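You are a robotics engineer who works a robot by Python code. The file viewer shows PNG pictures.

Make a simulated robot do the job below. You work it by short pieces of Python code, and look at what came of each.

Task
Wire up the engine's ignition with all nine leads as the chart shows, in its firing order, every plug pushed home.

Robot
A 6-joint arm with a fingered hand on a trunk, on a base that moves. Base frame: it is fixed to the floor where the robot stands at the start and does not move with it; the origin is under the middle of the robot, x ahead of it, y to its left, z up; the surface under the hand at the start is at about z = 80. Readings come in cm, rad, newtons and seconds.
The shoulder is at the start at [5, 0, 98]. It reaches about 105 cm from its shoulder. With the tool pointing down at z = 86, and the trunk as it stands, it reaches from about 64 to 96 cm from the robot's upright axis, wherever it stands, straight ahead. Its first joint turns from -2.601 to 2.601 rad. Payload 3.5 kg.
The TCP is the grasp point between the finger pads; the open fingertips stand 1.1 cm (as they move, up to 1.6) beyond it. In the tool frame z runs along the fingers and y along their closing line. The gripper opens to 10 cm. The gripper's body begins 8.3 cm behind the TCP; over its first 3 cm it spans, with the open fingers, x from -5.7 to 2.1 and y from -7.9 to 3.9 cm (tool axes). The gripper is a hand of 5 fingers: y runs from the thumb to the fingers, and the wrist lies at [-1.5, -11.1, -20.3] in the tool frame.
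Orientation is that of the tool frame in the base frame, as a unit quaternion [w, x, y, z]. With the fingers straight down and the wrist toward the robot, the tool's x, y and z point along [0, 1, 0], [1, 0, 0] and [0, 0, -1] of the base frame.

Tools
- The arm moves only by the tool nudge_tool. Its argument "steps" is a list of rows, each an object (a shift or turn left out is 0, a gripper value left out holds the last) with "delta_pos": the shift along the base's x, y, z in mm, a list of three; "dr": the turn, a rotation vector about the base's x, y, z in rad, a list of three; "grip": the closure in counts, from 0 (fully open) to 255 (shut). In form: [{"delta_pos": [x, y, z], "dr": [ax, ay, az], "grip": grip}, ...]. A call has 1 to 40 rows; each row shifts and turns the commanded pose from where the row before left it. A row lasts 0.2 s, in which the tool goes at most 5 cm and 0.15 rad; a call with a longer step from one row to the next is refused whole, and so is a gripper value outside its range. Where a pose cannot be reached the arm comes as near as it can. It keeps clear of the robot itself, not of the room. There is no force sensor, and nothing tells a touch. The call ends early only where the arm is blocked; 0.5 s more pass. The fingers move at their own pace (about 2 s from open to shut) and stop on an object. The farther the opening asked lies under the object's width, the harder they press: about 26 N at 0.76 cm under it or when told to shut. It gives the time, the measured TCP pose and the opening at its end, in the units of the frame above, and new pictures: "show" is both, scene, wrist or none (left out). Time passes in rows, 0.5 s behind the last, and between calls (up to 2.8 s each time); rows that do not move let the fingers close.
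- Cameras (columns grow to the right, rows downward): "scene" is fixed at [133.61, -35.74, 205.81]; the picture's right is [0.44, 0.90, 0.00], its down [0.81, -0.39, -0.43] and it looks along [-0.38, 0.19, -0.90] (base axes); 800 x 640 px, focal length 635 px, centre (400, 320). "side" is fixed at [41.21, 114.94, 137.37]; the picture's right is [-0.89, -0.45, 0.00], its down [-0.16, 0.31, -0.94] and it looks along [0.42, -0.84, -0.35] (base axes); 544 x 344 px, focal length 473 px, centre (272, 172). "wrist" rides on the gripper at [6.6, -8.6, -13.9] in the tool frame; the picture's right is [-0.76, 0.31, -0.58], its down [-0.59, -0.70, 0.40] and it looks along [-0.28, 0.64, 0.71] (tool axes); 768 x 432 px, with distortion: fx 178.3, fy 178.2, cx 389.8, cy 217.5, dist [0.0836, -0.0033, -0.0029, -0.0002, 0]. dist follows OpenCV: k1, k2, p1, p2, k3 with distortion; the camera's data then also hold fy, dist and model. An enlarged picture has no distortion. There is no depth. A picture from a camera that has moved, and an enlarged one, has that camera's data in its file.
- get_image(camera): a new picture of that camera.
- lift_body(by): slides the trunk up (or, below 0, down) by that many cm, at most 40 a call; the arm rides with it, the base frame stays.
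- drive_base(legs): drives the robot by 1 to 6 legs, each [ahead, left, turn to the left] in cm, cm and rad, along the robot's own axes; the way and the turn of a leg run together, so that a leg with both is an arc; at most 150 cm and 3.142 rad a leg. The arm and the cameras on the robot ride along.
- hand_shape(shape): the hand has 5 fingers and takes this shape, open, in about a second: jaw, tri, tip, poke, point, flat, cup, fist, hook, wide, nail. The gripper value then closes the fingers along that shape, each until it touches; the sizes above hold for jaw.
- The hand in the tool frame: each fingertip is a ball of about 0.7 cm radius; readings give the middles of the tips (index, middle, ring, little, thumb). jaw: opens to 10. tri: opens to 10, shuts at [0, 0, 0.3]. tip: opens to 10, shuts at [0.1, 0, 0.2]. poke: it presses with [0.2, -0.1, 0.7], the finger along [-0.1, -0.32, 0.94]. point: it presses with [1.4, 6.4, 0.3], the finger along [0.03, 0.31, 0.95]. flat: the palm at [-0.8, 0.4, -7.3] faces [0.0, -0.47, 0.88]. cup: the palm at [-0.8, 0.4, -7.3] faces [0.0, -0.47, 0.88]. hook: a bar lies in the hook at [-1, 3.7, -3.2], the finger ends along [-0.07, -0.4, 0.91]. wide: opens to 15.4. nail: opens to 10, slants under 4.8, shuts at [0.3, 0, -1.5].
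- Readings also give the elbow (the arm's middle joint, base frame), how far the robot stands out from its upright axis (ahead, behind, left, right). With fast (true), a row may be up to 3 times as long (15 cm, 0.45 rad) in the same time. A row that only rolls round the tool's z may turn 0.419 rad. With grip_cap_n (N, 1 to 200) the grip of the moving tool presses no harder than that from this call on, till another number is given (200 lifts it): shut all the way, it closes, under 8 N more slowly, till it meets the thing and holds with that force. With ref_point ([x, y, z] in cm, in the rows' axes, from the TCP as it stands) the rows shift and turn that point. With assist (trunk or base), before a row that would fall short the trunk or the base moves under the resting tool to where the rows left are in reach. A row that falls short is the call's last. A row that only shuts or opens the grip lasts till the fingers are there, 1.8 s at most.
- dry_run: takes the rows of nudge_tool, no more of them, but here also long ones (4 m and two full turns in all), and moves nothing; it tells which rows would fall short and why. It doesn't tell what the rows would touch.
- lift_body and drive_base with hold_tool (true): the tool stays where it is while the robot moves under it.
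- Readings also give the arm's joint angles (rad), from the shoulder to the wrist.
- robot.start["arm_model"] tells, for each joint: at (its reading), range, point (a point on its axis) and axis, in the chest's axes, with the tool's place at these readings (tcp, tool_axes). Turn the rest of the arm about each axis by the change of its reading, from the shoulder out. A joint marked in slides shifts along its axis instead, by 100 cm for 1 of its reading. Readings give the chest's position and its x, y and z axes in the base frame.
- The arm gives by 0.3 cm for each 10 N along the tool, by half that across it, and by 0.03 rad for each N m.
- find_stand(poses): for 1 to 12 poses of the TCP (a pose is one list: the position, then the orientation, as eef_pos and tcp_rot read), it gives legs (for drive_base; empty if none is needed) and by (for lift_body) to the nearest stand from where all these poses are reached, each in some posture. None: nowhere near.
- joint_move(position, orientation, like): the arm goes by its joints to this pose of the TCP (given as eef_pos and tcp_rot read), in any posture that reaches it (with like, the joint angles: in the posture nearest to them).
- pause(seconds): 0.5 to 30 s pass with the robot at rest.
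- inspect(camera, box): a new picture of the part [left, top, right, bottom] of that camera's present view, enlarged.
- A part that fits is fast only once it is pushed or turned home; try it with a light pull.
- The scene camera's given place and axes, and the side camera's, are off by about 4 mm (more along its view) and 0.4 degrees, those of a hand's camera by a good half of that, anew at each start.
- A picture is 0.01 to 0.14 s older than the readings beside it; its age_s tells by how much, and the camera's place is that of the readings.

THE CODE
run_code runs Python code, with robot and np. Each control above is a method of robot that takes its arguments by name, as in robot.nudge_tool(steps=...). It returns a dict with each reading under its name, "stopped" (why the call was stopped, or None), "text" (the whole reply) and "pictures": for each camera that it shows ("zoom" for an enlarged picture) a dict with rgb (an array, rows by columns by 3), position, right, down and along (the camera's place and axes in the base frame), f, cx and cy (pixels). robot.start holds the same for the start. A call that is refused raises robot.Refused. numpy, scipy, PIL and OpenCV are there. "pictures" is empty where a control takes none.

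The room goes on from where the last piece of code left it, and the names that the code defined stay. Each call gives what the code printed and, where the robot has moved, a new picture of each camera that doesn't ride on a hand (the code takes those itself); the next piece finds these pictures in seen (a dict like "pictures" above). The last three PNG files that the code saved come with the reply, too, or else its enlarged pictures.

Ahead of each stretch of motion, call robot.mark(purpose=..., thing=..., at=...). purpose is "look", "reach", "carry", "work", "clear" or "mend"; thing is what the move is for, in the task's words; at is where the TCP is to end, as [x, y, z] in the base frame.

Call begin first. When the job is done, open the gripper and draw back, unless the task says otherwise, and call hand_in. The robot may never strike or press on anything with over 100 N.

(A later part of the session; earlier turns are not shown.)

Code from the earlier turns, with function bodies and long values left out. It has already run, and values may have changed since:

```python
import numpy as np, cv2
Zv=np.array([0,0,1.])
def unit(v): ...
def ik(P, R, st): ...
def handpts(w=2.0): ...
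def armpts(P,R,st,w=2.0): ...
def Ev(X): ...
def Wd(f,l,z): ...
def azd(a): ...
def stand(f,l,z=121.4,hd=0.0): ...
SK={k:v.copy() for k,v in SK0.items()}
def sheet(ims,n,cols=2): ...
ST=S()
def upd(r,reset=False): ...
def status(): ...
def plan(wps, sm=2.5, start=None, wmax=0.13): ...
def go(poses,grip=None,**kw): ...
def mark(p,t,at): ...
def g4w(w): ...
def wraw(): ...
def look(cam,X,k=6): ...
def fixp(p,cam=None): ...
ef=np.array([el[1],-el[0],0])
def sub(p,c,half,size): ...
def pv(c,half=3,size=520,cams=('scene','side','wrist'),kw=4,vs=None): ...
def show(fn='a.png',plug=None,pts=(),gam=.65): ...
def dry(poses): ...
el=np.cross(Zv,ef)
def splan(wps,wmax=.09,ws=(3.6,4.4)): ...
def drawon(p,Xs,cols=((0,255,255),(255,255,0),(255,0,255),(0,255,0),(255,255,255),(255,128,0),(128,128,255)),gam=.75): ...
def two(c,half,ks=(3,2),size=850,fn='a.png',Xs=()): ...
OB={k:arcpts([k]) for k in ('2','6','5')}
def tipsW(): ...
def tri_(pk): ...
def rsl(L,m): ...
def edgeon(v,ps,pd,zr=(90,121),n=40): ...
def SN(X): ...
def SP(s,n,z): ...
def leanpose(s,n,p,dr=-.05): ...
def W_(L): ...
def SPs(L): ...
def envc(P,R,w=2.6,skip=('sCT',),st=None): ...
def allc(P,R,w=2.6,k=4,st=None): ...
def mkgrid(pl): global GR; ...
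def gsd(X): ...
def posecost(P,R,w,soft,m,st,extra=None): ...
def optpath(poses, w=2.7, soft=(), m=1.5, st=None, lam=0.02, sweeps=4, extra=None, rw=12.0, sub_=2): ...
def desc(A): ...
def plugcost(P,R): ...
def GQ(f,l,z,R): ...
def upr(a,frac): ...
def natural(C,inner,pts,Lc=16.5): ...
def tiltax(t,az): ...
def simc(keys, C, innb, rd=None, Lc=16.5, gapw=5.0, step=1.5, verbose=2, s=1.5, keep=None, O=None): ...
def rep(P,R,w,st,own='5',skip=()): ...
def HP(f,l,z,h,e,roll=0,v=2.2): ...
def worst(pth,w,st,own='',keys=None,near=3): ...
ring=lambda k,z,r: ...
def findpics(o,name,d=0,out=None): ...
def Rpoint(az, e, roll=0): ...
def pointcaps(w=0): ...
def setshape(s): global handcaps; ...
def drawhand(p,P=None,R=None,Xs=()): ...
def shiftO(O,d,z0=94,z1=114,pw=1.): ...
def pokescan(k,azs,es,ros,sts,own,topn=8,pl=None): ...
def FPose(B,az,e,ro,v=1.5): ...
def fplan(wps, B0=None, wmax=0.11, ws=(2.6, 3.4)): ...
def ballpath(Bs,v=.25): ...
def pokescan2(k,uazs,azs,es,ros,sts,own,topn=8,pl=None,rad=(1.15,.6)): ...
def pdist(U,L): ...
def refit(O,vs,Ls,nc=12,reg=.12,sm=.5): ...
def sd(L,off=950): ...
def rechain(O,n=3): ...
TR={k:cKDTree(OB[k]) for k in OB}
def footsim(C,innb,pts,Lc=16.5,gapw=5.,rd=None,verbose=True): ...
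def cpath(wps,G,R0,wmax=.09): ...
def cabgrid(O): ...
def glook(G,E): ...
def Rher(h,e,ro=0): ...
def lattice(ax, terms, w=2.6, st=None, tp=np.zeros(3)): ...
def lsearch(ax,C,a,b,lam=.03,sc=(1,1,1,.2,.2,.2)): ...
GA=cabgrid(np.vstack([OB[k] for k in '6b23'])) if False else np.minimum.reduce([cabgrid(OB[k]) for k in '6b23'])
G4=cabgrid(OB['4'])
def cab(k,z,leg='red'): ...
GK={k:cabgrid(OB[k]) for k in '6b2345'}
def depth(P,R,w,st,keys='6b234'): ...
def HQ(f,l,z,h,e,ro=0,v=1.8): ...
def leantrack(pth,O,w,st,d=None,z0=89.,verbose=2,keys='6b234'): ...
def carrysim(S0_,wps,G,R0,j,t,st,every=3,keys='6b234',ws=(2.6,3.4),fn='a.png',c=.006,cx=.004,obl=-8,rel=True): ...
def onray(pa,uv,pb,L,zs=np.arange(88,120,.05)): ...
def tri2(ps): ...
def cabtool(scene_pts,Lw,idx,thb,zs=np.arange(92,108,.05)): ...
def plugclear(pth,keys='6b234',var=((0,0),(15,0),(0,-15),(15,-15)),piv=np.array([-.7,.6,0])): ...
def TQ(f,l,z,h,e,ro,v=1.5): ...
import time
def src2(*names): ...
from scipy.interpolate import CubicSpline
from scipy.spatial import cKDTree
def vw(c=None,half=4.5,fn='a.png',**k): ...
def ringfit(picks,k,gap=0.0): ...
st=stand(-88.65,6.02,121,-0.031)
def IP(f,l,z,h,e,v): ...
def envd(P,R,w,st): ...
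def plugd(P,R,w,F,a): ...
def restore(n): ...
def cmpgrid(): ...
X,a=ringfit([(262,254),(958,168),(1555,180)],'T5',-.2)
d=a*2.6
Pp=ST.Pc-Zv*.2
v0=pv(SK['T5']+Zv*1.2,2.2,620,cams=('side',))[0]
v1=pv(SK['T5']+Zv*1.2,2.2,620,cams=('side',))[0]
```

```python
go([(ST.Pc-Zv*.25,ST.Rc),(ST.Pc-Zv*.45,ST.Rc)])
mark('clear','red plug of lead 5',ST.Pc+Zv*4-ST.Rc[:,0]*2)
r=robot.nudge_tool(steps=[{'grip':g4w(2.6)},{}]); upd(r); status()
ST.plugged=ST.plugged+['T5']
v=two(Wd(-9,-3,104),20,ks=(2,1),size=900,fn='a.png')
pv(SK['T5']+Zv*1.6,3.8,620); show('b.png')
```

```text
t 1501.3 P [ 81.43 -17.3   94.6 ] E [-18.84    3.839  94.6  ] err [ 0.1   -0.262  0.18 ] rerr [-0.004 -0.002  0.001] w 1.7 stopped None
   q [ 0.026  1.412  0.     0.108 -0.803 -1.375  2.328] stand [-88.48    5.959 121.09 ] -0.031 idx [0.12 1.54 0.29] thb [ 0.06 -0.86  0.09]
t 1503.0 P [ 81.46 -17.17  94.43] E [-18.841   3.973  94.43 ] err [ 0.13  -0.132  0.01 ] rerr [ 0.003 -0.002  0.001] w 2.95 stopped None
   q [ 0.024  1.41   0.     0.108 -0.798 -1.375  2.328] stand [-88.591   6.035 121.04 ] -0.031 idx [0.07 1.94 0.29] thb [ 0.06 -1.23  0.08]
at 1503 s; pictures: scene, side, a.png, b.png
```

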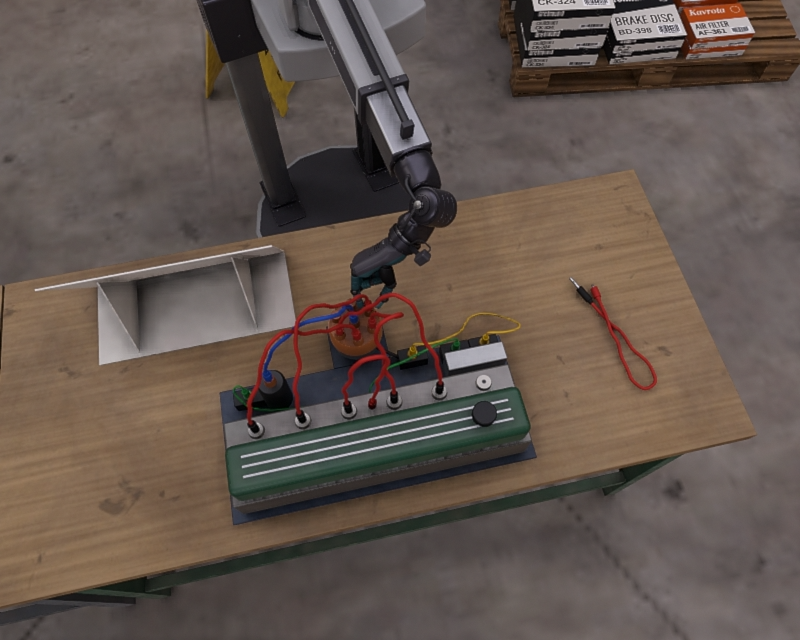

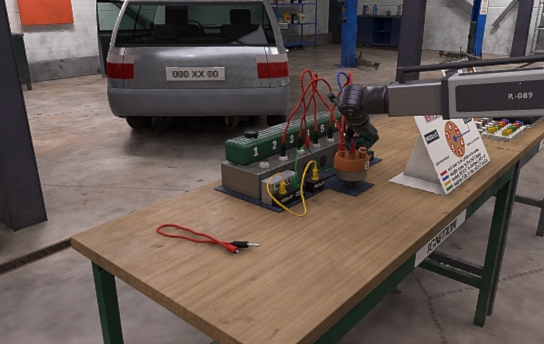

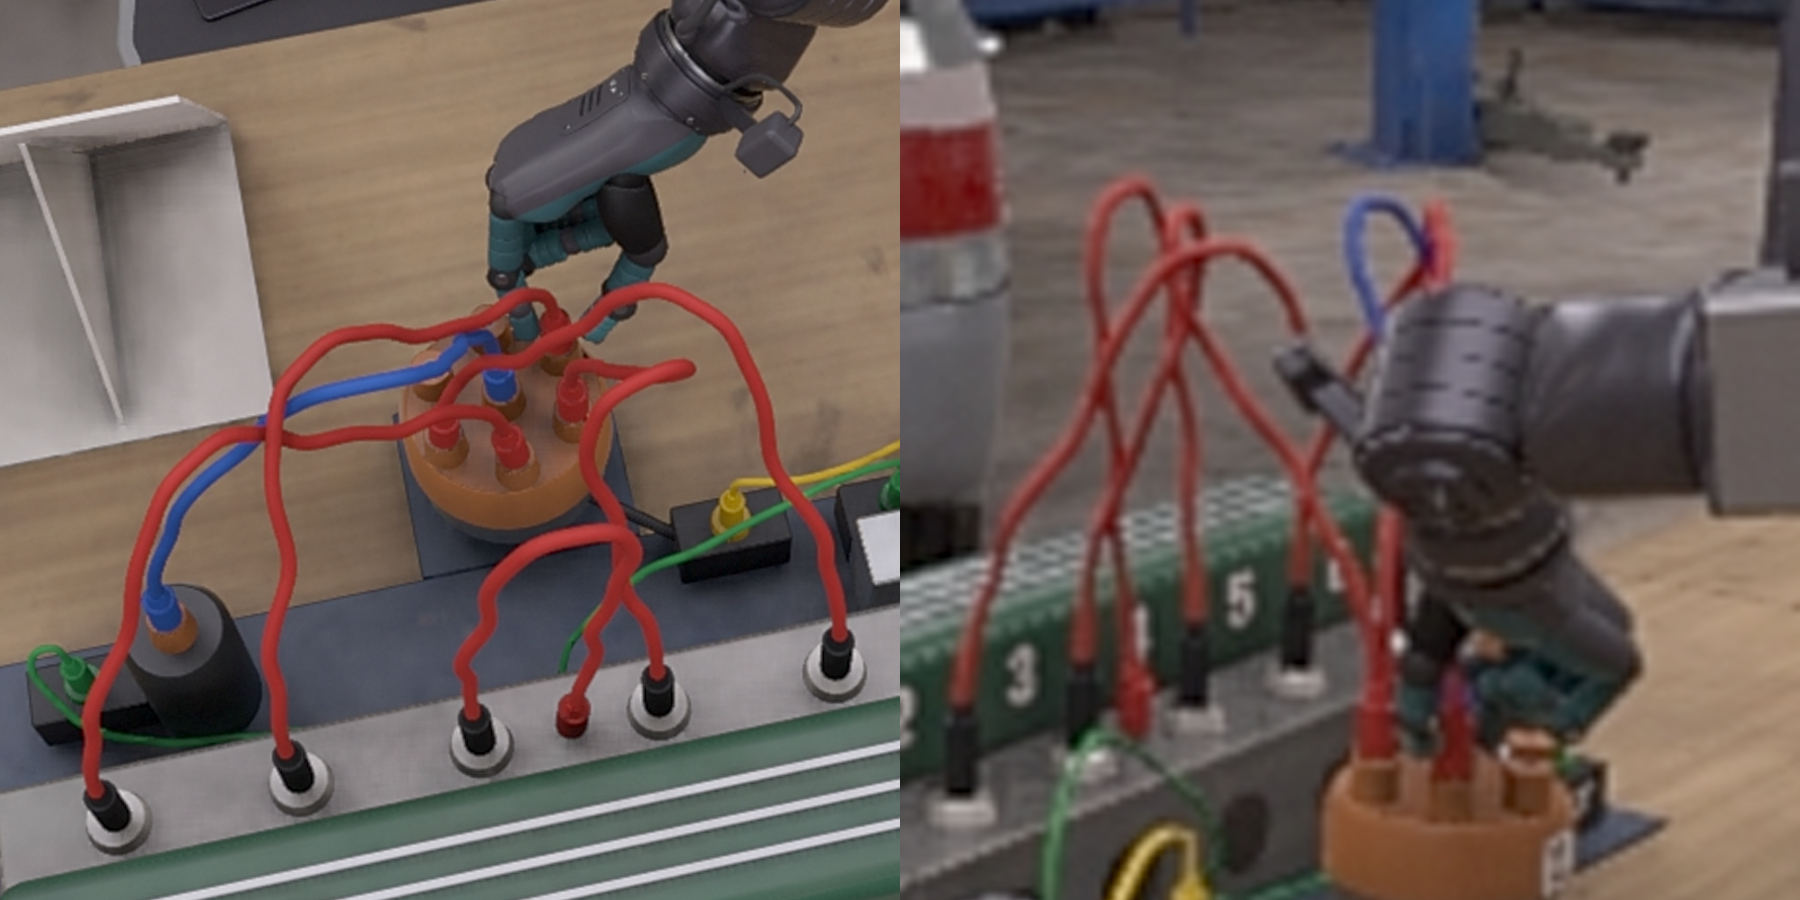

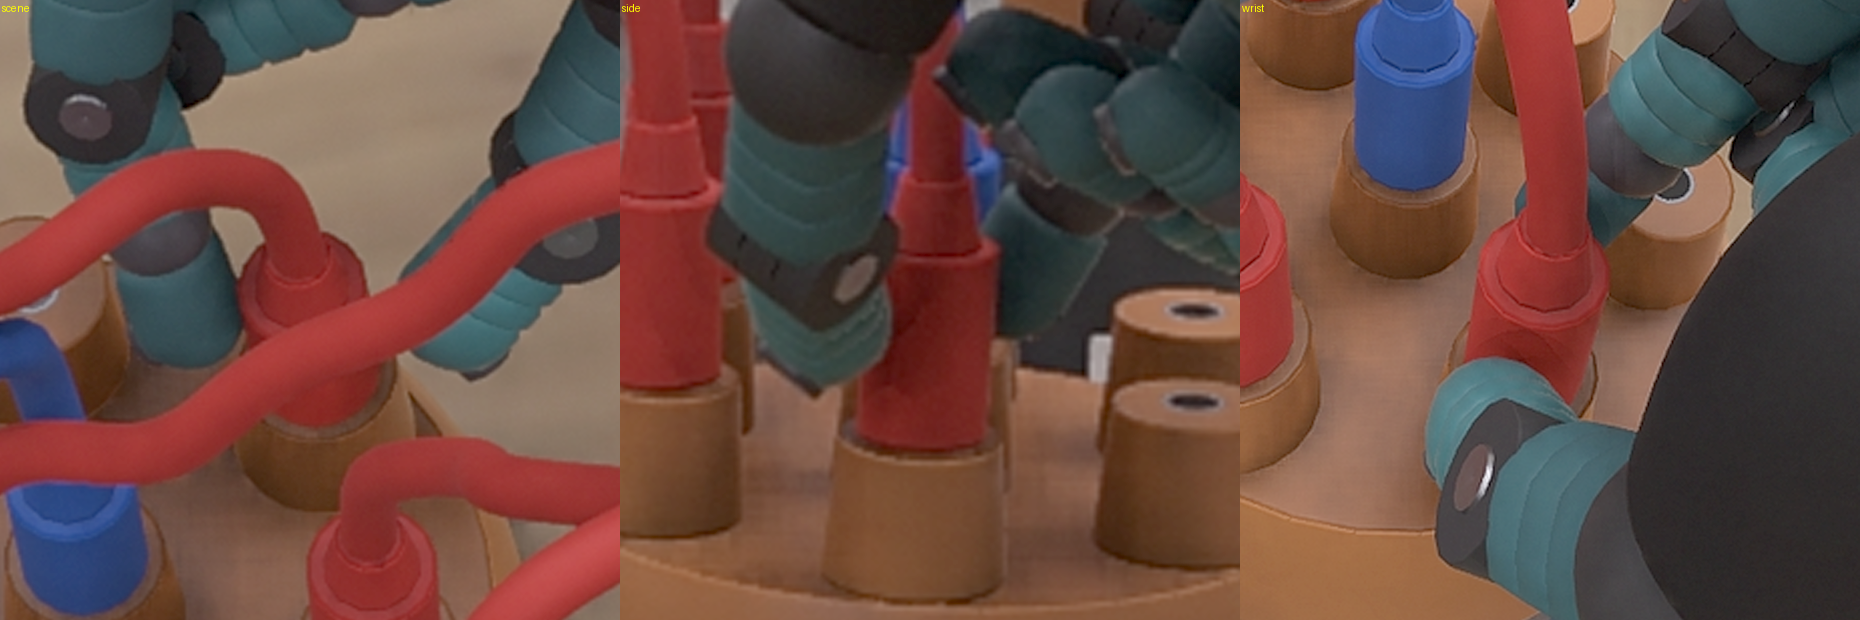

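```python
R=ST.Rc; xh=unit(R[:,0]*[1,1,0])
P1=ST.Pc-xh*.5+Zv*.5; P2=ST.Pc-xh*2.6+Zv*2.6; P3=Wd(-23.5,5,108)
Rn=Rher(-8,72,5)
pth=[(ST.Pc,R)]+splan([(P1,None,.5),(P2,None,1.),(P3,Rn,2.2)],ws=(2,2.6))
print(len(pth),[plugd(P_,R_,2.6,SK['T5'],-Zv)[0] for P_,R_ in pth[:8]],worst(pth,3,st,keys='6b23'),ik(P3,Rn,st)[0].round(2))
assert dry(pth)
mark('clear','red plug of lead 5',P3)
go(pth,grip=g4w(3.2))
mkgrid(ST.plugged)
v=two(Wd(-9,-3,104),20,ks=(2,1),size=900,fn='a.png')
```

```text
16 [-0.26, -0.26, -0.25, -0.18, 0.02, 0.41, 1.04, 2.07] {'6': (5.8, 'idx', 1), 'b': (2.2, 'idx', 1), '2': (5.8, 'idx', 0), '3': (3.2, 'thb', 0)} [ 0.05  1.69  0.    0.07 -0.62 -1.59  1.94]
t 1506.4 P [ 77.27 -15.34 107.97] E [-23.343   4.771 107.97 ] err [ 0.099 -0.259 -0.03 ] rerr [-0.002 -0.    -0.   ] w 2.84 stopped None
   q [ 0.054  1.691  0.     0.07  -0.621 -1.585  1.937] stand [-88.601   6.033 121.04 ] -0.031 idx [-0.03  2.28  0.35] thb [-0.04 -2.4   0.26]
at 1506 s; pictures: scene, side, a.png
```

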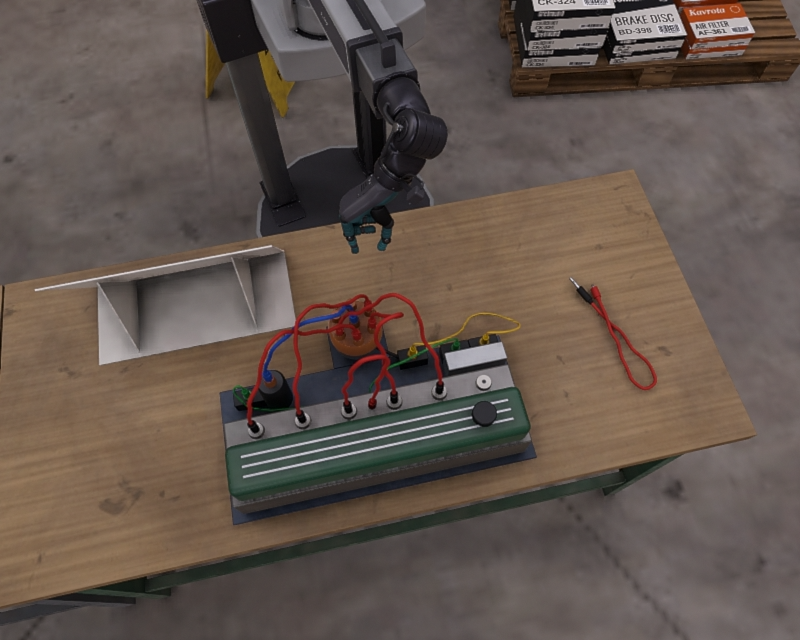

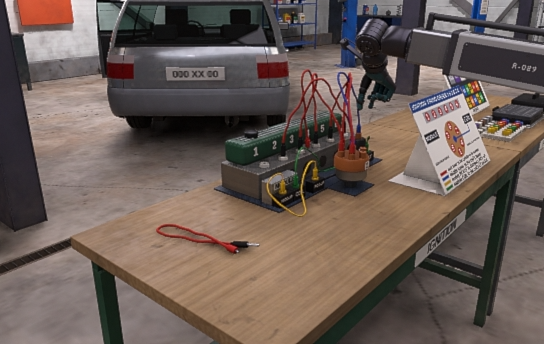

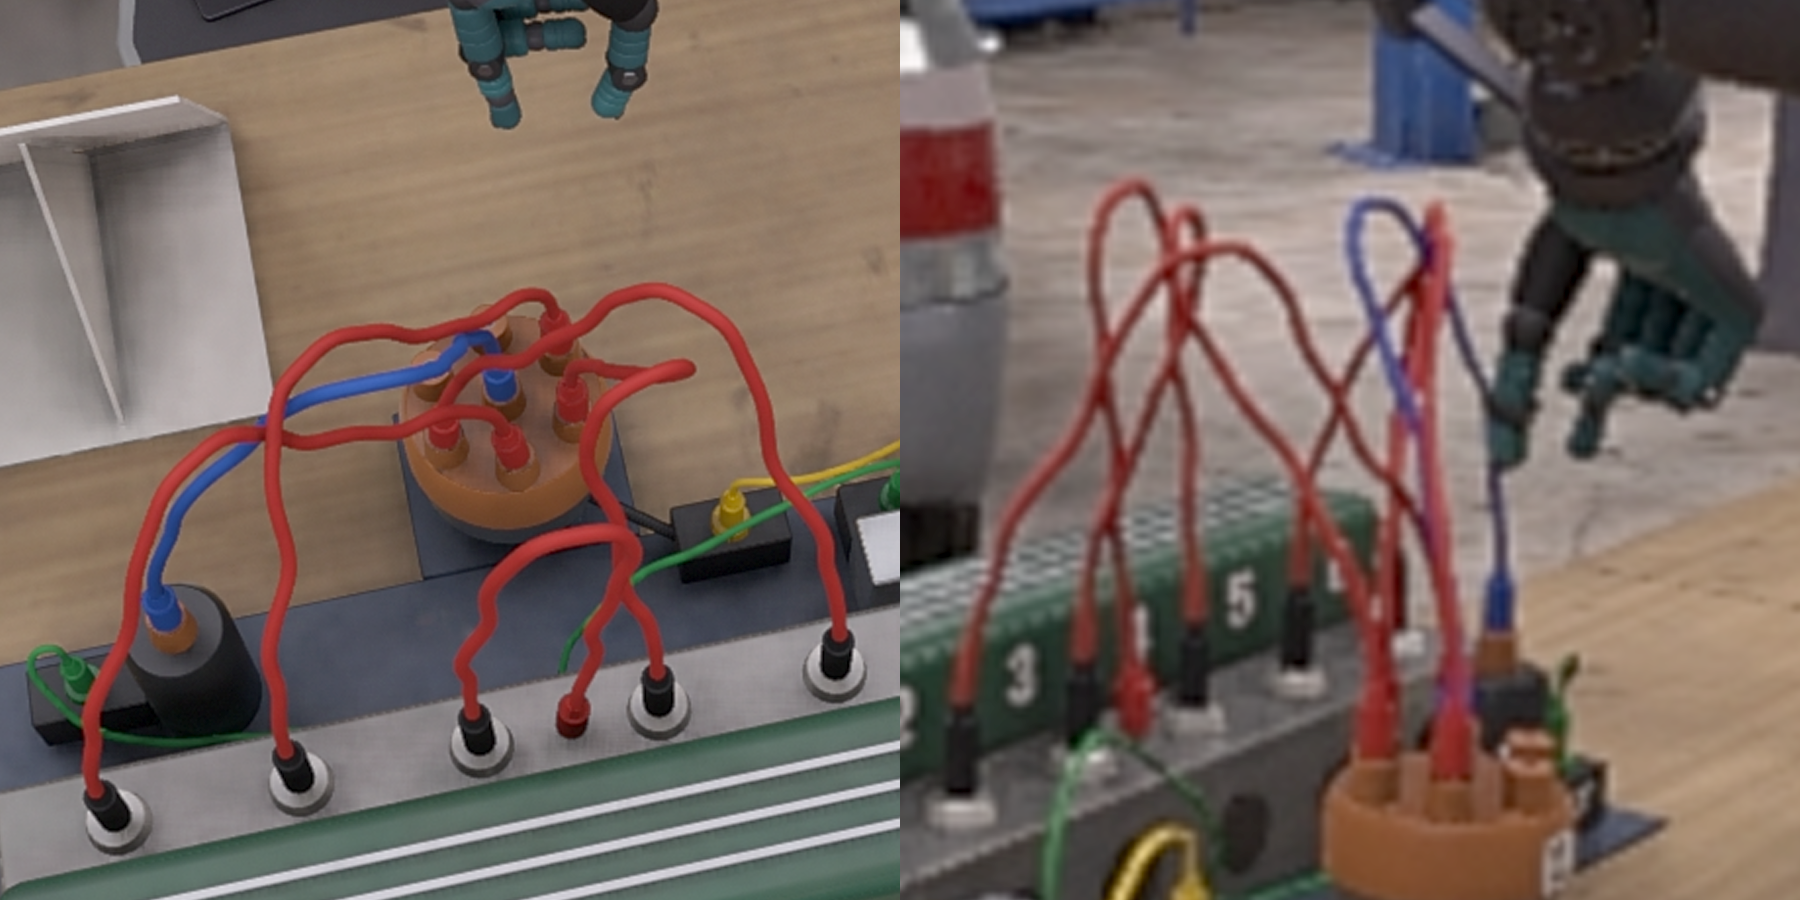

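```python
L_={}
L_['5']=([(300,782),(283,755),(278,720),(276,670),(274,635),(287,590),(287,555),(276,510),(272,450),(278,395),(300,362),(330,338),(365,331),(410,337),(450,330),(490,315),(515,298),(540,294),(553,310),(556,330),(560,350)],
  sd([(1298,680),(1298,590),(1299,540),(1306,480),(1325,435),(1345,385),(1375,325),(1410,285),(1432,250),(1440,235),(1442,260),(1436,320),(1430,400),(1432,500),(1445,590),(1452,680),(1452,780)],900))
L_['b']=([(502,400),(497,365),(490,342),(470,338),(455,358),(430,375),(380,385),(330,395),(290,408),(250,440),(205,480),(175,520),(155,575),(157,600),(170,628)],
  sd([(1455,760),(1455,680),(1445,580),(1428,500),(1415,420),(1385,365),(1362,300),(1352,250),(1358,212),(1385,205),(1415,235),(1445,290),(1470,350),(1492,410),(1497,480),(1498,560),(1498,640)],900))
L_['6']=([(120,822),(97,795),(93,730),(105,690),(128,630),(135,560),(160,500),(195,460),(230,437),(265,434),(310,443),(360,435),(410,432),(450,412),(485,412),(505,430),(515,465)],
  sd([(1402,640),(1402,560),(1405,480),(1410,400),(1422,320),(1432,240),(1437,207),(1430,240),(1415,320),(1400,400),(1392,500),(1388,600),(1385,680),(1380,740)],900))
L_['2']=([(445,455),(443,420),(455,385),(480,366),(520,360),(560,342),(595,315),(625,296),(660,290),(700,308),(735,340),(760,395),(768,450),(790,490),(820,525),(833,580),(838,635),(835,672)],
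  sd([(962,800),(962,710),(975,640),(990,570),(1015,505),(1060,450),(1095,385),(1115,330),(1150,280),(1190,252),(1235,247),(1270,272),(1298,320),(1325,370),(1350,425),(1385,475),(1420,520),(1445,590),(1455,660),(1455,720)],900))
L_['3']=([(572,420),(572,385),(580,368),(610,372),(650,375),(690,367),(650,378),(610,400),(590,440),(592,480),(615,520),(622,570),(632,600),(655,635),(658,670),(660,708)],
  sd([(1376,760),(1376,680),(1368,620),(1345,550),(1305,475),(1265,420),(1225,370),(1190,315),(1175,260),(1176,220),(1190,210),(1200,235),(1195,290),(1175,365),(1145,420),(1118,480),(1095,545),(1085,620),(1082,670),(1085,750)],900))
L_['4']=([(482,745),(474,715),(470,685),(462,660),(488,620),(488,595),(505,565),(545,543),(590,533),(625,536),(635,555),(622,590),(592,635),(597,665),(578,700),(570,725)],
  sd([(1195,715),(1193,630),(1190,540),(1188,440),(1178,370),(1180,300),(1172,250),(1158,205),(1137,186),(1112,198),(1096,240),(1098,300),(1104,380),(1115,460),(1113,530),(1120,600),(1132,680),(1135,730)],900))
O5=OB['5'].copy(); n=len(O5); w_=np.clip((np.arange(n)-(n-30))/29,0,1)[:,None]
ctrl=np.array([SK['C5'],SK['C5']+Zv*4.5,Wd(-.5,-12.7,99),Wd(-3,-11,105),Wd(-6.5,-10,111),Wd(-9.8,-7.4,113.2),Wd(-11.5,-4.5,110.5),Wd(-13.5,-1,105.5),Wd(-17,2,100.5),SK['T5']+Zv*3.3,SK['T5']])
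s_=np.r_[0,np.cumsum(np.linalg.norm(np.diff(ctrl,axis=0),axis=1))]; OB['5']=CubicSpline(s_,ctrl)(np.linspace(0,s_[-1],n))
for k in '5b6234':
    O=OB[k]
    for _ in range(2): O=refit(O,v,list(L_[k]),reg=.08)
    print(k,'moved',np.linalg.norm(O-OB[k],axis=1).max().round(1),'len',np.linalg.norm(np.diff(O,axis=0),axis=1).sum().round(1),'top',Ev(O[O[:,2].argmax()])[0].round(1)); OB[k]=O; TR[k]=cKDTree(O)
wraw(); pw=sub(fixp(look('wrist',Wd(-8,-2,104),1)),Wd(-8,-2,104),16,900)
sheet([drawon(p,[OB[k] for k in '5b6234']) for p in v],'a.png',2); sheet([drawon(pw,[OB[k] for k in '5b6234'])],'b.png',1)
```

```text
5 moved 1.1 len 54.5 top [-10.4  -7.7 113.2]
b moved 1.3 len 46.3 top [ -7.8  -6.  114.3]
6 moved 0.4 len 47.1 top [ -7.  -12.4 113.2]
2 moved 2.5 len 46.5 top [ -9.2   7.4 114.2]
3 moved 0.5 len 53.5 top [ -5.5   5.7 114.9]
4 moved 0.7 len 53.2 top [  0.6   0.5 115.1]
at 1506 s; pictures: a.png, b.png
```

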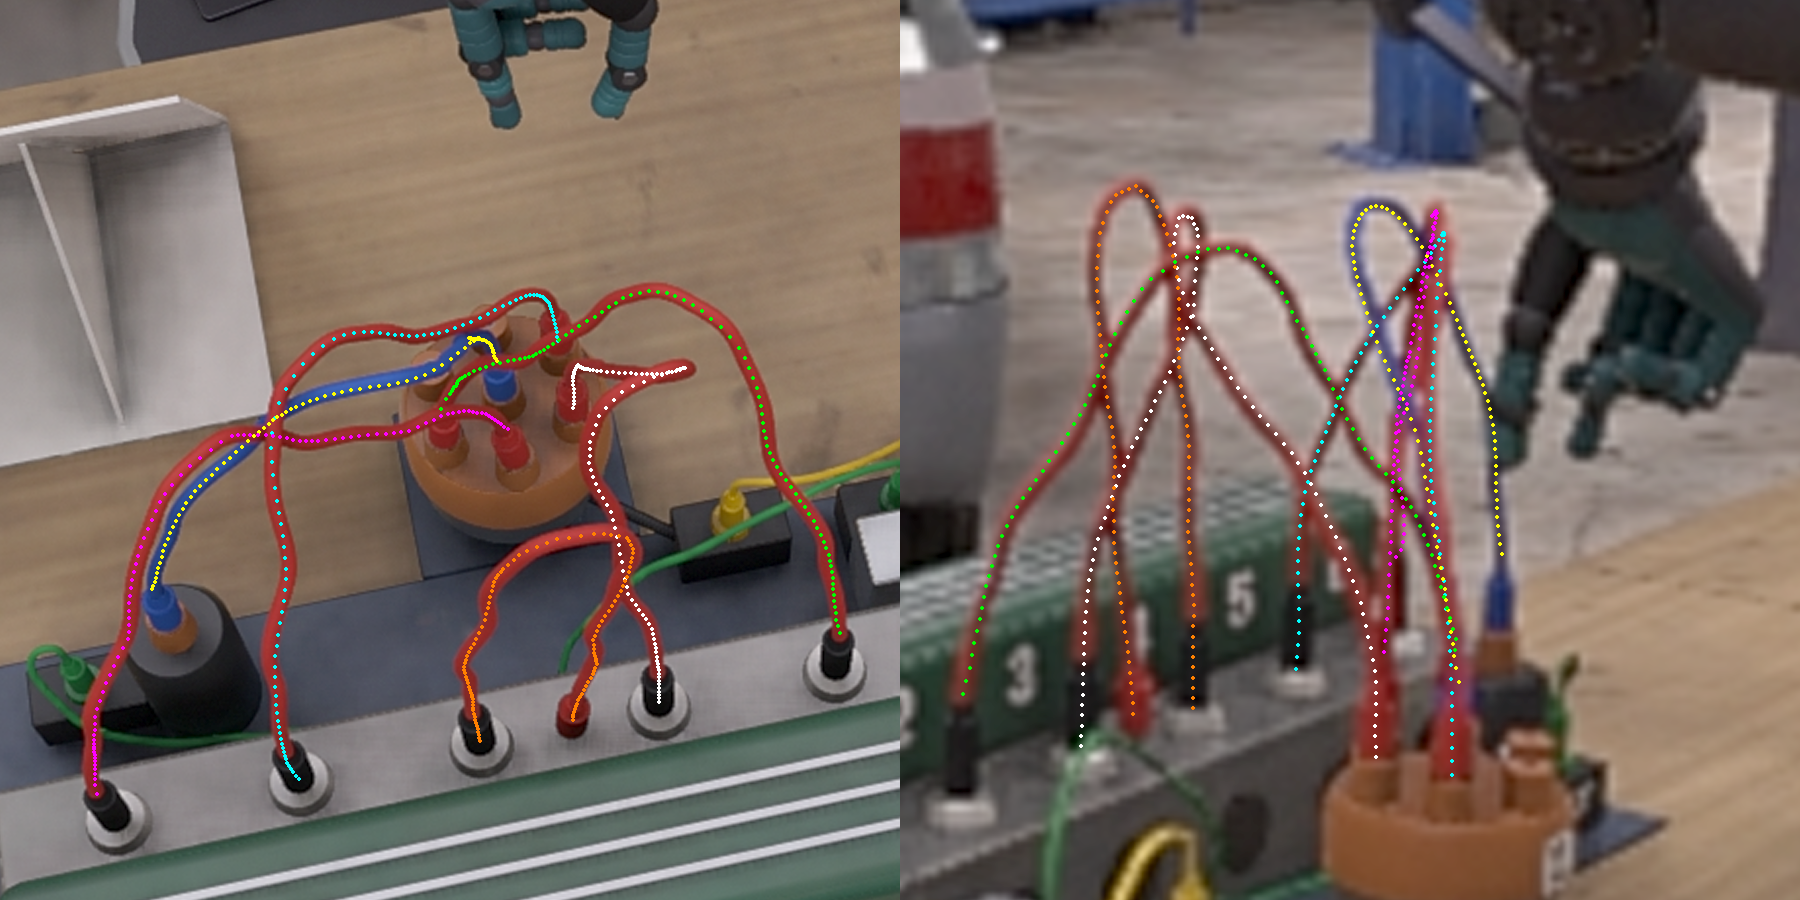

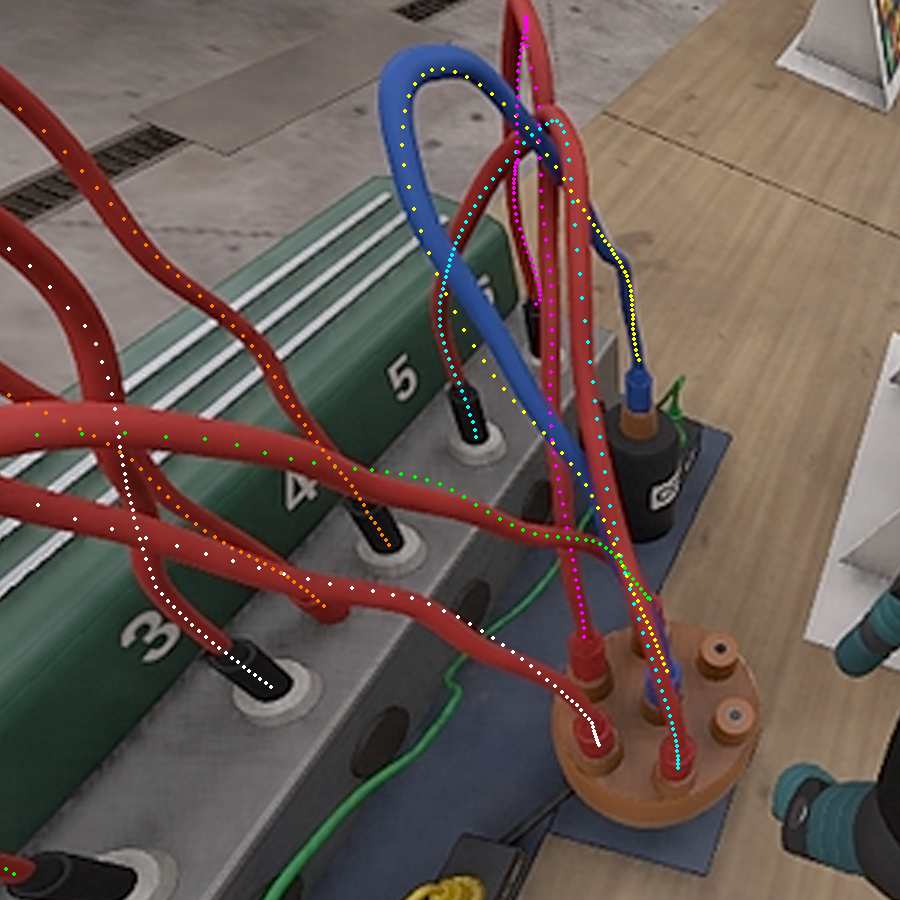

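```python
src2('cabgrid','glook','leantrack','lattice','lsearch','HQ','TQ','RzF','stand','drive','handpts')
print(type(GK),list(GK),type(GA),type(G4))
print(np.round(Ev(OB['4'][::6]),1))
```

```text
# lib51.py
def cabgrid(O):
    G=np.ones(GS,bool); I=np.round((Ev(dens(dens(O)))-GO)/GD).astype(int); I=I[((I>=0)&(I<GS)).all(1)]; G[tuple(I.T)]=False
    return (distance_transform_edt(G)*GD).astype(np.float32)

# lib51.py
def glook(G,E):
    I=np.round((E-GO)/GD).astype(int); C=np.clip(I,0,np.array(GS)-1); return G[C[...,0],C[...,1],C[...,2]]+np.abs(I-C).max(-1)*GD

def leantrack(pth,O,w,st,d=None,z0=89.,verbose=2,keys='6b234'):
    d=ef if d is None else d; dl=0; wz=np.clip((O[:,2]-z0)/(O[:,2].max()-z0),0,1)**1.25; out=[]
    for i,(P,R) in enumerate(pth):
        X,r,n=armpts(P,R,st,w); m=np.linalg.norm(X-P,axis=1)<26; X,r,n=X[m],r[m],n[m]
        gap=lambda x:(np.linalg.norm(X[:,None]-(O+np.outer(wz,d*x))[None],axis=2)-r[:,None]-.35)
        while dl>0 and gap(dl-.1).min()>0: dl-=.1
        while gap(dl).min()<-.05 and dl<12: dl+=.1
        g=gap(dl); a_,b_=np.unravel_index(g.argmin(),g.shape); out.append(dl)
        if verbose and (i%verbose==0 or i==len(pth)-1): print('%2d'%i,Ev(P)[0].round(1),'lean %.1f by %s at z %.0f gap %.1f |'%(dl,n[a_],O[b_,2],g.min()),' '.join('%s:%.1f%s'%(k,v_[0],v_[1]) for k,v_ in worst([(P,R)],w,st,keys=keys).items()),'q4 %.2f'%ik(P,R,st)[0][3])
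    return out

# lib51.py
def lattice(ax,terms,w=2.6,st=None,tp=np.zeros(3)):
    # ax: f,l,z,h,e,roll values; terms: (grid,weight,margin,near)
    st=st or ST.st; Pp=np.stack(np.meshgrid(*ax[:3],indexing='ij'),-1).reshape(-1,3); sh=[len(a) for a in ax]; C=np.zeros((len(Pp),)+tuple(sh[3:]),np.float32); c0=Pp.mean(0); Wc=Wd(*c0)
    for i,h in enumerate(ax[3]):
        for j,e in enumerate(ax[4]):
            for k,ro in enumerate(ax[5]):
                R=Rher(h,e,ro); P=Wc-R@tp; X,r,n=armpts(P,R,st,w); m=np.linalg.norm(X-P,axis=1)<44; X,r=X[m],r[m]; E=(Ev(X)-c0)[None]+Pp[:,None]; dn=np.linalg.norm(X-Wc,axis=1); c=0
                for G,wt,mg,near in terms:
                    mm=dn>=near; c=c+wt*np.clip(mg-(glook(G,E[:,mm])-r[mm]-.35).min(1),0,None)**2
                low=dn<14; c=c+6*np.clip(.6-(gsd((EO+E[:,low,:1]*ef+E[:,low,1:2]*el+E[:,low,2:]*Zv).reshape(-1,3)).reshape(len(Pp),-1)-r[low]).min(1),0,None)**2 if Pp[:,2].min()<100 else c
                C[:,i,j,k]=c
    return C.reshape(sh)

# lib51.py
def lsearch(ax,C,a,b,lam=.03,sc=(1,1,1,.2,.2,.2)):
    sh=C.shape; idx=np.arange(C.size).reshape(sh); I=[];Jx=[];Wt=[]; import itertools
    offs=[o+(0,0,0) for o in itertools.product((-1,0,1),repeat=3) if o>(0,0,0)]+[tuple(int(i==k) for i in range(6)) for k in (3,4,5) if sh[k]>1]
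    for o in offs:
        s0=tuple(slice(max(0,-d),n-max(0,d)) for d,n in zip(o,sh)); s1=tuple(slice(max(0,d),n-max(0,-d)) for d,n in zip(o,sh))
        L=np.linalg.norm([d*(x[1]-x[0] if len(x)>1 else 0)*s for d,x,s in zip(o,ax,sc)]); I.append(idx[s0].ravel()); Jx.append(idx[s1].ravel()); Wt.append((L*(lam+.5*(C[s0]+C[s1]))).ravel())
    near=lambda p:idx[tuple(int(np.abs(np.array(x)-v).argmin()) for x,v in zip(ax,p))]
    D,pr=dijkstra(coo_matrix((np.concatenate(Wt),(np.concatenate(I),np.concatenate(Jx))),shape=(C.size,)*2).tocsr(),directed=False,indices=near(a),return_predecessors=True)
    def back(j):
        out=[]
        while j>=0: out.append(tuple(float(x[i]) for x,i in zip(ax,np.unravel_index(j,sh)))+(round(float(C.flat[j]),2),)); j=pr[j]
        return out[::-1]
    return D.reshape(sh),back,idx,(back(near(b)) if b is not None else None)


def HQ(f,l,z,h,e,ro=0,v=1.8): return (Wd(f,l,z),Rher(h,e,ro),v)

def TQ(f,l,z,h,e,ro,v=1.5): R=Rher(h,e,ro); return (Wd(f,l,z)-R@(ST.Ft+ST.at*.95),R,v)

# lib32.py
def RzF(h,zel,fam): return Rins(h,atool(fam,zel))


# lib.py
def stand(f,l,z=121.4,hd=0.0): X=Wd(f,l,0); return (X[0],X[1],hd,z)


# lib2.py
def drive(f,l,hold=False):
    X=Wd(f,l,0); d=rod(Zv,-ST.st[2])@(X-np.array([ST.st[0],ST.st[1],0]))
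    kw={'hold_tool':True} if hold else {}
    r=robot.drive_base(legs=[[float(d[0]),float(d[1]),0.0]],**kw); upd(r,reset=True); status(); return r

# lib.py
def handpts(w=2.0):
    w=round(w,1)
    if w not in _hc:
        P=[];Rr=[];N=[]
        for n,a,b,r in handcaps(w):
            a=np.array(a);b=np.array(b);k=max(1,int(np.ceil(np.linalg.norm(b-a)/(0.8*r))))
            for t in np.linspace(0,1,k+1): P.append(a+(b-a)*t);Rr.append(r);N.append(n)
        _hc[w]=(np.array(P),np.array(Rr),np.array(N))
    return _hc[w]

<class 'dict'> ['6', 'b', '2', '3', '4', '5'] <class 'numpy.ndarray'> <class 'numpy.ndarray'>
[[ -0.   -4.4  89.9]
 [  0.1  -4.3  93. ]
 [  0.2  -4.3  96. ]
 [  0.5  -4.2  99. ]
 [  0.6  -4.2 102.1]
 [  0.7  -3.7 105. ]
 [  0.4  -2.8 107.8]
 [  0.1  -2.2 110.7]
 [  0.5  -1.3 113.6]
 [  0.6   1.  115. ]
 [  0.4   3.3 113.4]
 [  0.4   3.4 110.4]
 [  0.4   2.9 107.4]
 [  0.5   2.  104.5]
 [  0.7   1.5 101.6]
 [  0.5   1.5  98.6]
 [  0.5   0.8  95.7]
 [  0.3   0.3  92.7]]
at 1506 s; pictures: none, as the robot has not moved
```

```python
for k in '6b2345': GK[k]=cabgrid(OB[k])
GA=np.min([GK[k] for k in '6b235'],0); G4=GK['4']
def cabz(z):
    O=OB['4']; i=O[:,2].argmax(); L=O[i:]; j=np.argsort(L[:,2]); return np.array([np.interp(z,L[j,2],L[j,c]) for c in range(3)])
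hp,hr,hn=handpts(2.0)
t0=time.time(); RES={}
stS=stand(-84,6,121,-0.031)
for zg in (91.5,94.5,96.5,98.5,100.5):
    C=cabz(zg); res=[]
    for h in range(-180,180,10):
        for e in range(45,136,5):
            for ro in range(-30,31,10):
                R=Rher(h,e,ro); P=C-R@np.array([0,0,.3]); X=P+hp@R.T; E=Ev(X)
                da=(glook(GA,E)-hr-.35); 
                if da.min()<-1.2: continue
                de=gsd(X)-hr
                if de.min()<.2: continue
                X,r,n=armpts(P,R,stS,2.0); m=np.linalg.norm(X-P,axis=1)<44; d=glook(GA,Ev(X[m]))-r[m]-.35
                far=m&(np.linalg.norm(X-P,axis=1)>3); d4=glook(G4,Ev(X[far]))-r[far]-.35
                res.append((round(float(d.min()),1),h,e,ro,str(n[m][d.argmin()]),round(float(d4.min()),1),round(float(de.min()),1)))
    RES[zg]=res; res.sort(reverse=True); print('zg',zg,len(res),round(time.time()-t0))
    seen_h={}
    for x in res:
        if x[1]//30 not in seen_h and x[0]>-.3: seen_h[x[1]//30]=x
    for k in sorted(seen_h): print('   ',seen_h[k])
```

```text
zg 91.5 190 5
    (0.2, -40, 110, 30, 'fln', -1.0, 0.3)
    (1.5, -10, 135, 30, 'mid', 0.4, 0.3)
    (0.6, 20, 65, -30, 'thb', 0.1, 0.3)
    (0.9, 30, 75, -30, 'plm', -0.1, 0.5)
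zg 94.5 799 14
    (0.1, -160, 95, -30, 'boom', -3.8, 0.3)
    (0.1, -150, 95, -30, 'boom', -3.5, 0.2)
    (0.8, -10, 135, 30, 'fln', 0.1, 0.7)
    (0.8, 30, 90, 30, 'boom', -3.5, 0.5)
    (0.1, 100, 60, -30, 'fln', -1.5, 0.2)
    (0.3, 140, 95, -30, 'boom', -3.1, 1.2)
    (0.2, 160, 100, -30, 'boom', -3.3, 0.5)
zg 96.5 2209 32
    (0.6, -180, 95, -30, 'thb', -3.8, 2.1)
    (0.3, -130, 95, -30, 'thb', -3.3, 1.0)
    (0.4, -100, 95, -30, 'thb', -3.1, 0.7)
    (0.6, -70, 95, -30, 'thb', -3.1, 0.7)
    (0.4, -40, 95, -10, 'boom', -1.9, 1.7)
    (0.3, -30, 95, -20, 'idx', -3.2, 1.3)
    (0.4, 10, 90, 30, 'thb', -2.9, 2.0)
    (0.9, 50, 80, 30, 'thb', -2.6, 1.3)
    (1.2, 80, 80, 20, 'thb', -2.2, 1.1)
    (1.1, 110, 85, 30, 'boom', -2.2, 0.5)
    (1.0, 140, 100, -30, 'rng', -3.9, 2.3)
    (0.8, 150, 100, -30, 'boom', -3.8, 2.3)
zg 98.5 2743 58
    (0.5, -180, 115, -30, 'thb', -1.0, 3.1)
    (-0.2, -130, 100, -30, 'thb', -2.3, 2.3)
    (0.2, -100, 95, -30, 'thb', -2.8, 2.1)
    (0.6, -70, 95, -30, 'thb', -2.5, 2.2)
    (1.0, -40, 95, -10, 'idx', -1.8, 2.8)
    (0.6, -30, 95, -10, 'idx', -2.1, 2.9)
    (0.2, 0, 90, 30, 'thb', -2.6, 3.3)
    (0.1, 50, 80, 30, 'thb', -2.1, 2.3)
    (1.2, 80, 75, 20, 'thb', -1.3, 2.2)
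    (1.7, 110, 75, 30, 'thb', -1.2, 2.2)
    (1.7, 120, 80, 30, 'idx', -1.2, 2.3)
    (1.2, 150, 120, -30, 'thb', -1.4, 3.8)
zg 100.5 2951 87
    (0.4, -180, 135, 30, 'thb', -0.3, 3.8)
    (-0.2, -130, 90, -10, 'mid', -1.5, 4.0)
    (0.1, -100, 100, -30, 'thb', -1.9, 3.5)
    (1.0, -70, 95, -30, 'thb', -1.8, 3.6)
    (1.3, -40, 95, -10, 'idx', -2.0, 4.2)
    (0.9, -30, 95, -10, 'idx', -1.6, 4.4)
    (0.3, 0, 90, 30, 'thb', -2.4, 4.4)
    (-0.2, 50, 95, 10, 'idx', -1.1, 4.0)
    (0.8, 80, 60, 30, 'thb', -1.1, 3.5)
    (1.6, 110, 75, 20, 'thb', -0.9, 3.8)
    (1.9, 120, 80, 10, 'thb', -1.2, 4.1)
    (1.3, 150, 130, -30, 'thb', -0.8, 4.9)
at 1506 s; pictures: none, as the robot has not moved
```

```python
O4=OB['4']; wz=np.clip((O4[:,2]-89)/(O4[:,2].max()-89),0,1)**1.25
dzs=np.arange(0,20,.7)
def evalpose(P,R,stS,w=2.0):
    X,r,n=armpts(P,R,stS,w); m=np.linalg.norm(X-P,axis=1)<44; E=Ev(X[m]); r=r[m]; n=n[m]
    d=glook(GA,E[None]+dzs[:,None,None]*np.array([0,0,1.]))-r-.35; i,j=np.unravel_index(d.argmin(),d.shape)
    return round(float(d[0].min()),1),str(n[d[0].argmin()]),round(float(d.min()),1),str(n[j]),float(dzs[i].round(1))
t0=time.time(); out=[]
for sl in (0,10,20):
  stS=stand(-80,sl,121,-0.031)
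  for zg in (96.5,98.5):
    for h in range(-70,31,10):
      for e in range(65,106,5):
        for ro in range(-20,31,10):
            R=Rher(h,e,ro); 
            for lean in (0,2.5,5):
                dv=azd(h)*lean; i=np.abs(O4[-40:,2]-zg).argmin()+len(O4)-40; C=O4[i]+wz[i]*dv
                P=C-R@np.array([0,0,.1]); q,mg=ik(P,R,stS)[:2]
                if abs(q[5])>1.97 or abs(q[6])>2.95 or not 0<q[3]<.325: continue
                X=P+hp@R.T; OO=O4+np.outer(wz,dv); far=np.linalg.norm(X-P,axis=1)>3
                d4=(np.linalg.norm(X[far][:,None]-OO[None,::2],axis=2)-hr[far][:,None]-.35).min()
                if d4<-.6: continue
                ev_=evalpose(P,R,stS)
                out.append((min(ev_[0],ev_[2]),sl,zg,h,e,ro,lean,round(float(d4),1),ev_,q[3:].round(2))); break
print(time.time()-t0,len(out))
for zg in (96.5,98.5):
    o=sorted([x for x in out if x[2]==zg],key=lambda x:-x[0])
    for x in o[:14]: print(x)
```

```text
29.86356782913208 1528
(1.0, 0, 96.5, -10, 90, 30, 5, -0.4, (1.0, 'fln', 1.0, 'fln', 0.0), array([ 0.27, -0.12, -1.58,  1.74]))
(1.0, 10, 96.5, -10, 90, 30, 5, -0.4, (1.0, 'fln', 1.0, 'fln', 0.0), array([ 0.28, -0.12, -1.56,  1.61]))
(0.8, 20, 96.5, -10, 90, 30, 5, -0.4, (0.8, 'boom', 0.8, 'boom', 0.0), array([ 0.3 , -0.12, -1.54,  1.48]))
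(0.7, 0, 96.5, -20, 90, 30, 5, -0.4, (0.7, 'fln', 0.7, 'fln', 0.0), array([ 0.27, -0.11, -1.6 ,  1.91]))
(0.7, 10, 96.5, -20, 90, 30, 5, -0.4, (0.7, 'fln', 0.7, 'fln', 0.0), array([ 0.28, -0.12, -1.58,  1.78]))
(0.7, 20, 96.5, -20, 90, 30, 5, -0.4, (0.7, 'fln', 0.7, 'fln', 0.0), array([ 0.3 , -0.12, -1.57,  1.66]))
(0.3, 0, 96.5, -30, 90, 30, 5, -0.5, (0.3, 'fln', 0.3, 'fln', 0.0), array([ 0.27, -0.11, -1.62,  2.09]))
(0.3, 10, 96.5, -30, 90, 30, 5, -0.5, (0.3, 'fln', 0.3, 'fln', 0.0), array([ 0.28, -0.11, -1.6 ,  1.96]))
(0.3, 20, 96.5, -30, 90, 30, 5, -0.5, (0.3, 'fln', 0.3, 'fln', 0.0), array([ 0.3 , -0.12, -1.59,  1.83]))
(0.2, 0, 96.5, -20, 90, 20, 5, -0.6, (0.2, 'boom', 0.2, 'boom', 0.0), array([ 0.28, -0.27, -1.66,  1.95]))
(0.2, 0, 96.5, -10, 90, 20, 5, -0.6, (0.2, 'boom', 0.2, 'boom', 0.0), array([ 0.28, -0.29, -1.62,  1.79]))
(0.2, 10, 96.5, -20, 90, 20, 5, -0.6, (0.2, 'boom', 0.2, 'boom', 0.0), array([ 0.29, -0.29, -1.63,  1.83]))
(0.2, 10, 96.5, -10, 90, 20, 5, -0.6, (0.2, 'boom', 0.2, 'boom', 0.0), array([ 0.28, -0.3 , -1.58,  1.66]))
(0.2, 20, 96.5, -20, 90, 20, 5, -0.6, (0.2, 'boom', 0.2, 'boom', 0.0), array([ 0.3 , -0.29, -1.59,  1.71]))
(1.0, 0, 98.5, -10, 90, 30, 5, -0.4, (1.0, 'rng', 1.0, 'rng', 0.0), array([ 0.27, -0.12, -1.6 ,  1.74]))
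(1.0, 10, 98.5, -10, 90, 30, 5, -0.4, (1.0, 'rng', 1.0, 'rng', 0.0), array([ 0.28, -0.12, -1.59,  1.61]))
(1.0, 20, 98.5, -10, 90, 30, 5, -0.4, (1.0, 'rng', 1.0, 'rng', 0.0), array([ 0.3 , -0.12, -1.57,  1.48]))
(0.9, 0, 98.5, -20, 90, 30, 5, -0.5, (0.9, 'rng', 0.9, 'rng', 0.0), array([ 0.27, -0.11, -1.62,  1.92]))
(0.9, 10, 98.5, -20, 90, 30, 5, -0.5, (0.9, 'rng', 0.9, 'rng', 0.0), array([ 0.28, -0.12, -1.61,  1.78]))
(0.9, 20, 98.5, -20, 90, 30, 5, -0.5, (0.9, 'rng', 0.9, 'rng', 0.0), array([ 0.3 , -0.12, -1.59,  1.66]))
(0.7, 0, 98.5, 0, 85, 30, 5, -0.5, (0.7, 'fln', 0.7, 'fln', 0.0), array([ 0.26, -0.12, -1.51,  1.62]))
(0.7, 10, 98.5, 0, 85, 30, 5, -0.5, (0.7, 'fln', 0.7, 'fln', 0.0), array([ 0.26, -0.11, -1.49,  1.49]))
(0.7, 20, 98.5, 0, 85, 30, 5, -0.5, (0.7, 'fln', 0.7, 'fln', 0.0), array([ 0.28, -0.1 , -1.48,  1.36]))
(0.1, 0, 98.5, -20, 85, 30, 5, -0.0, (0.1, 'fln', 0.1, 'fln', 0.0), array([ 0.26, -0.14, -1.56,  1.98]))
(0.1, 10, 98.5, -20, 85, 30, 5, -0.0, (0.1, 'fln', 0.1, 'fln', 0.0), array([ 0.26, -0.14, -1.54,  1.84]))
(0.1, 20, 98.5, -20, 85, 30, 5, -0.0, (0.1, 'fln', 0.1, 'fln', 0.0), array([ 0.28, -0.13, -1.52,  1.71]))
(0.0, 0, 98.5, -10, 85, 20, 5, -0.1, (0.0, 'fln', 0.0, 'fln', 0.0), array([ 0.26, -0.31, -1.57,  1.84]))
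(0.0, 10, 98.5, -10, 85, 20, 5, -0.1, (0.0, 'fln', 0.0, 'fln', 0.0), array([ 0.27, -0.3 , -1.53,  1.72]))
at 1506 s; pictures: none, as the robot has not moved
```

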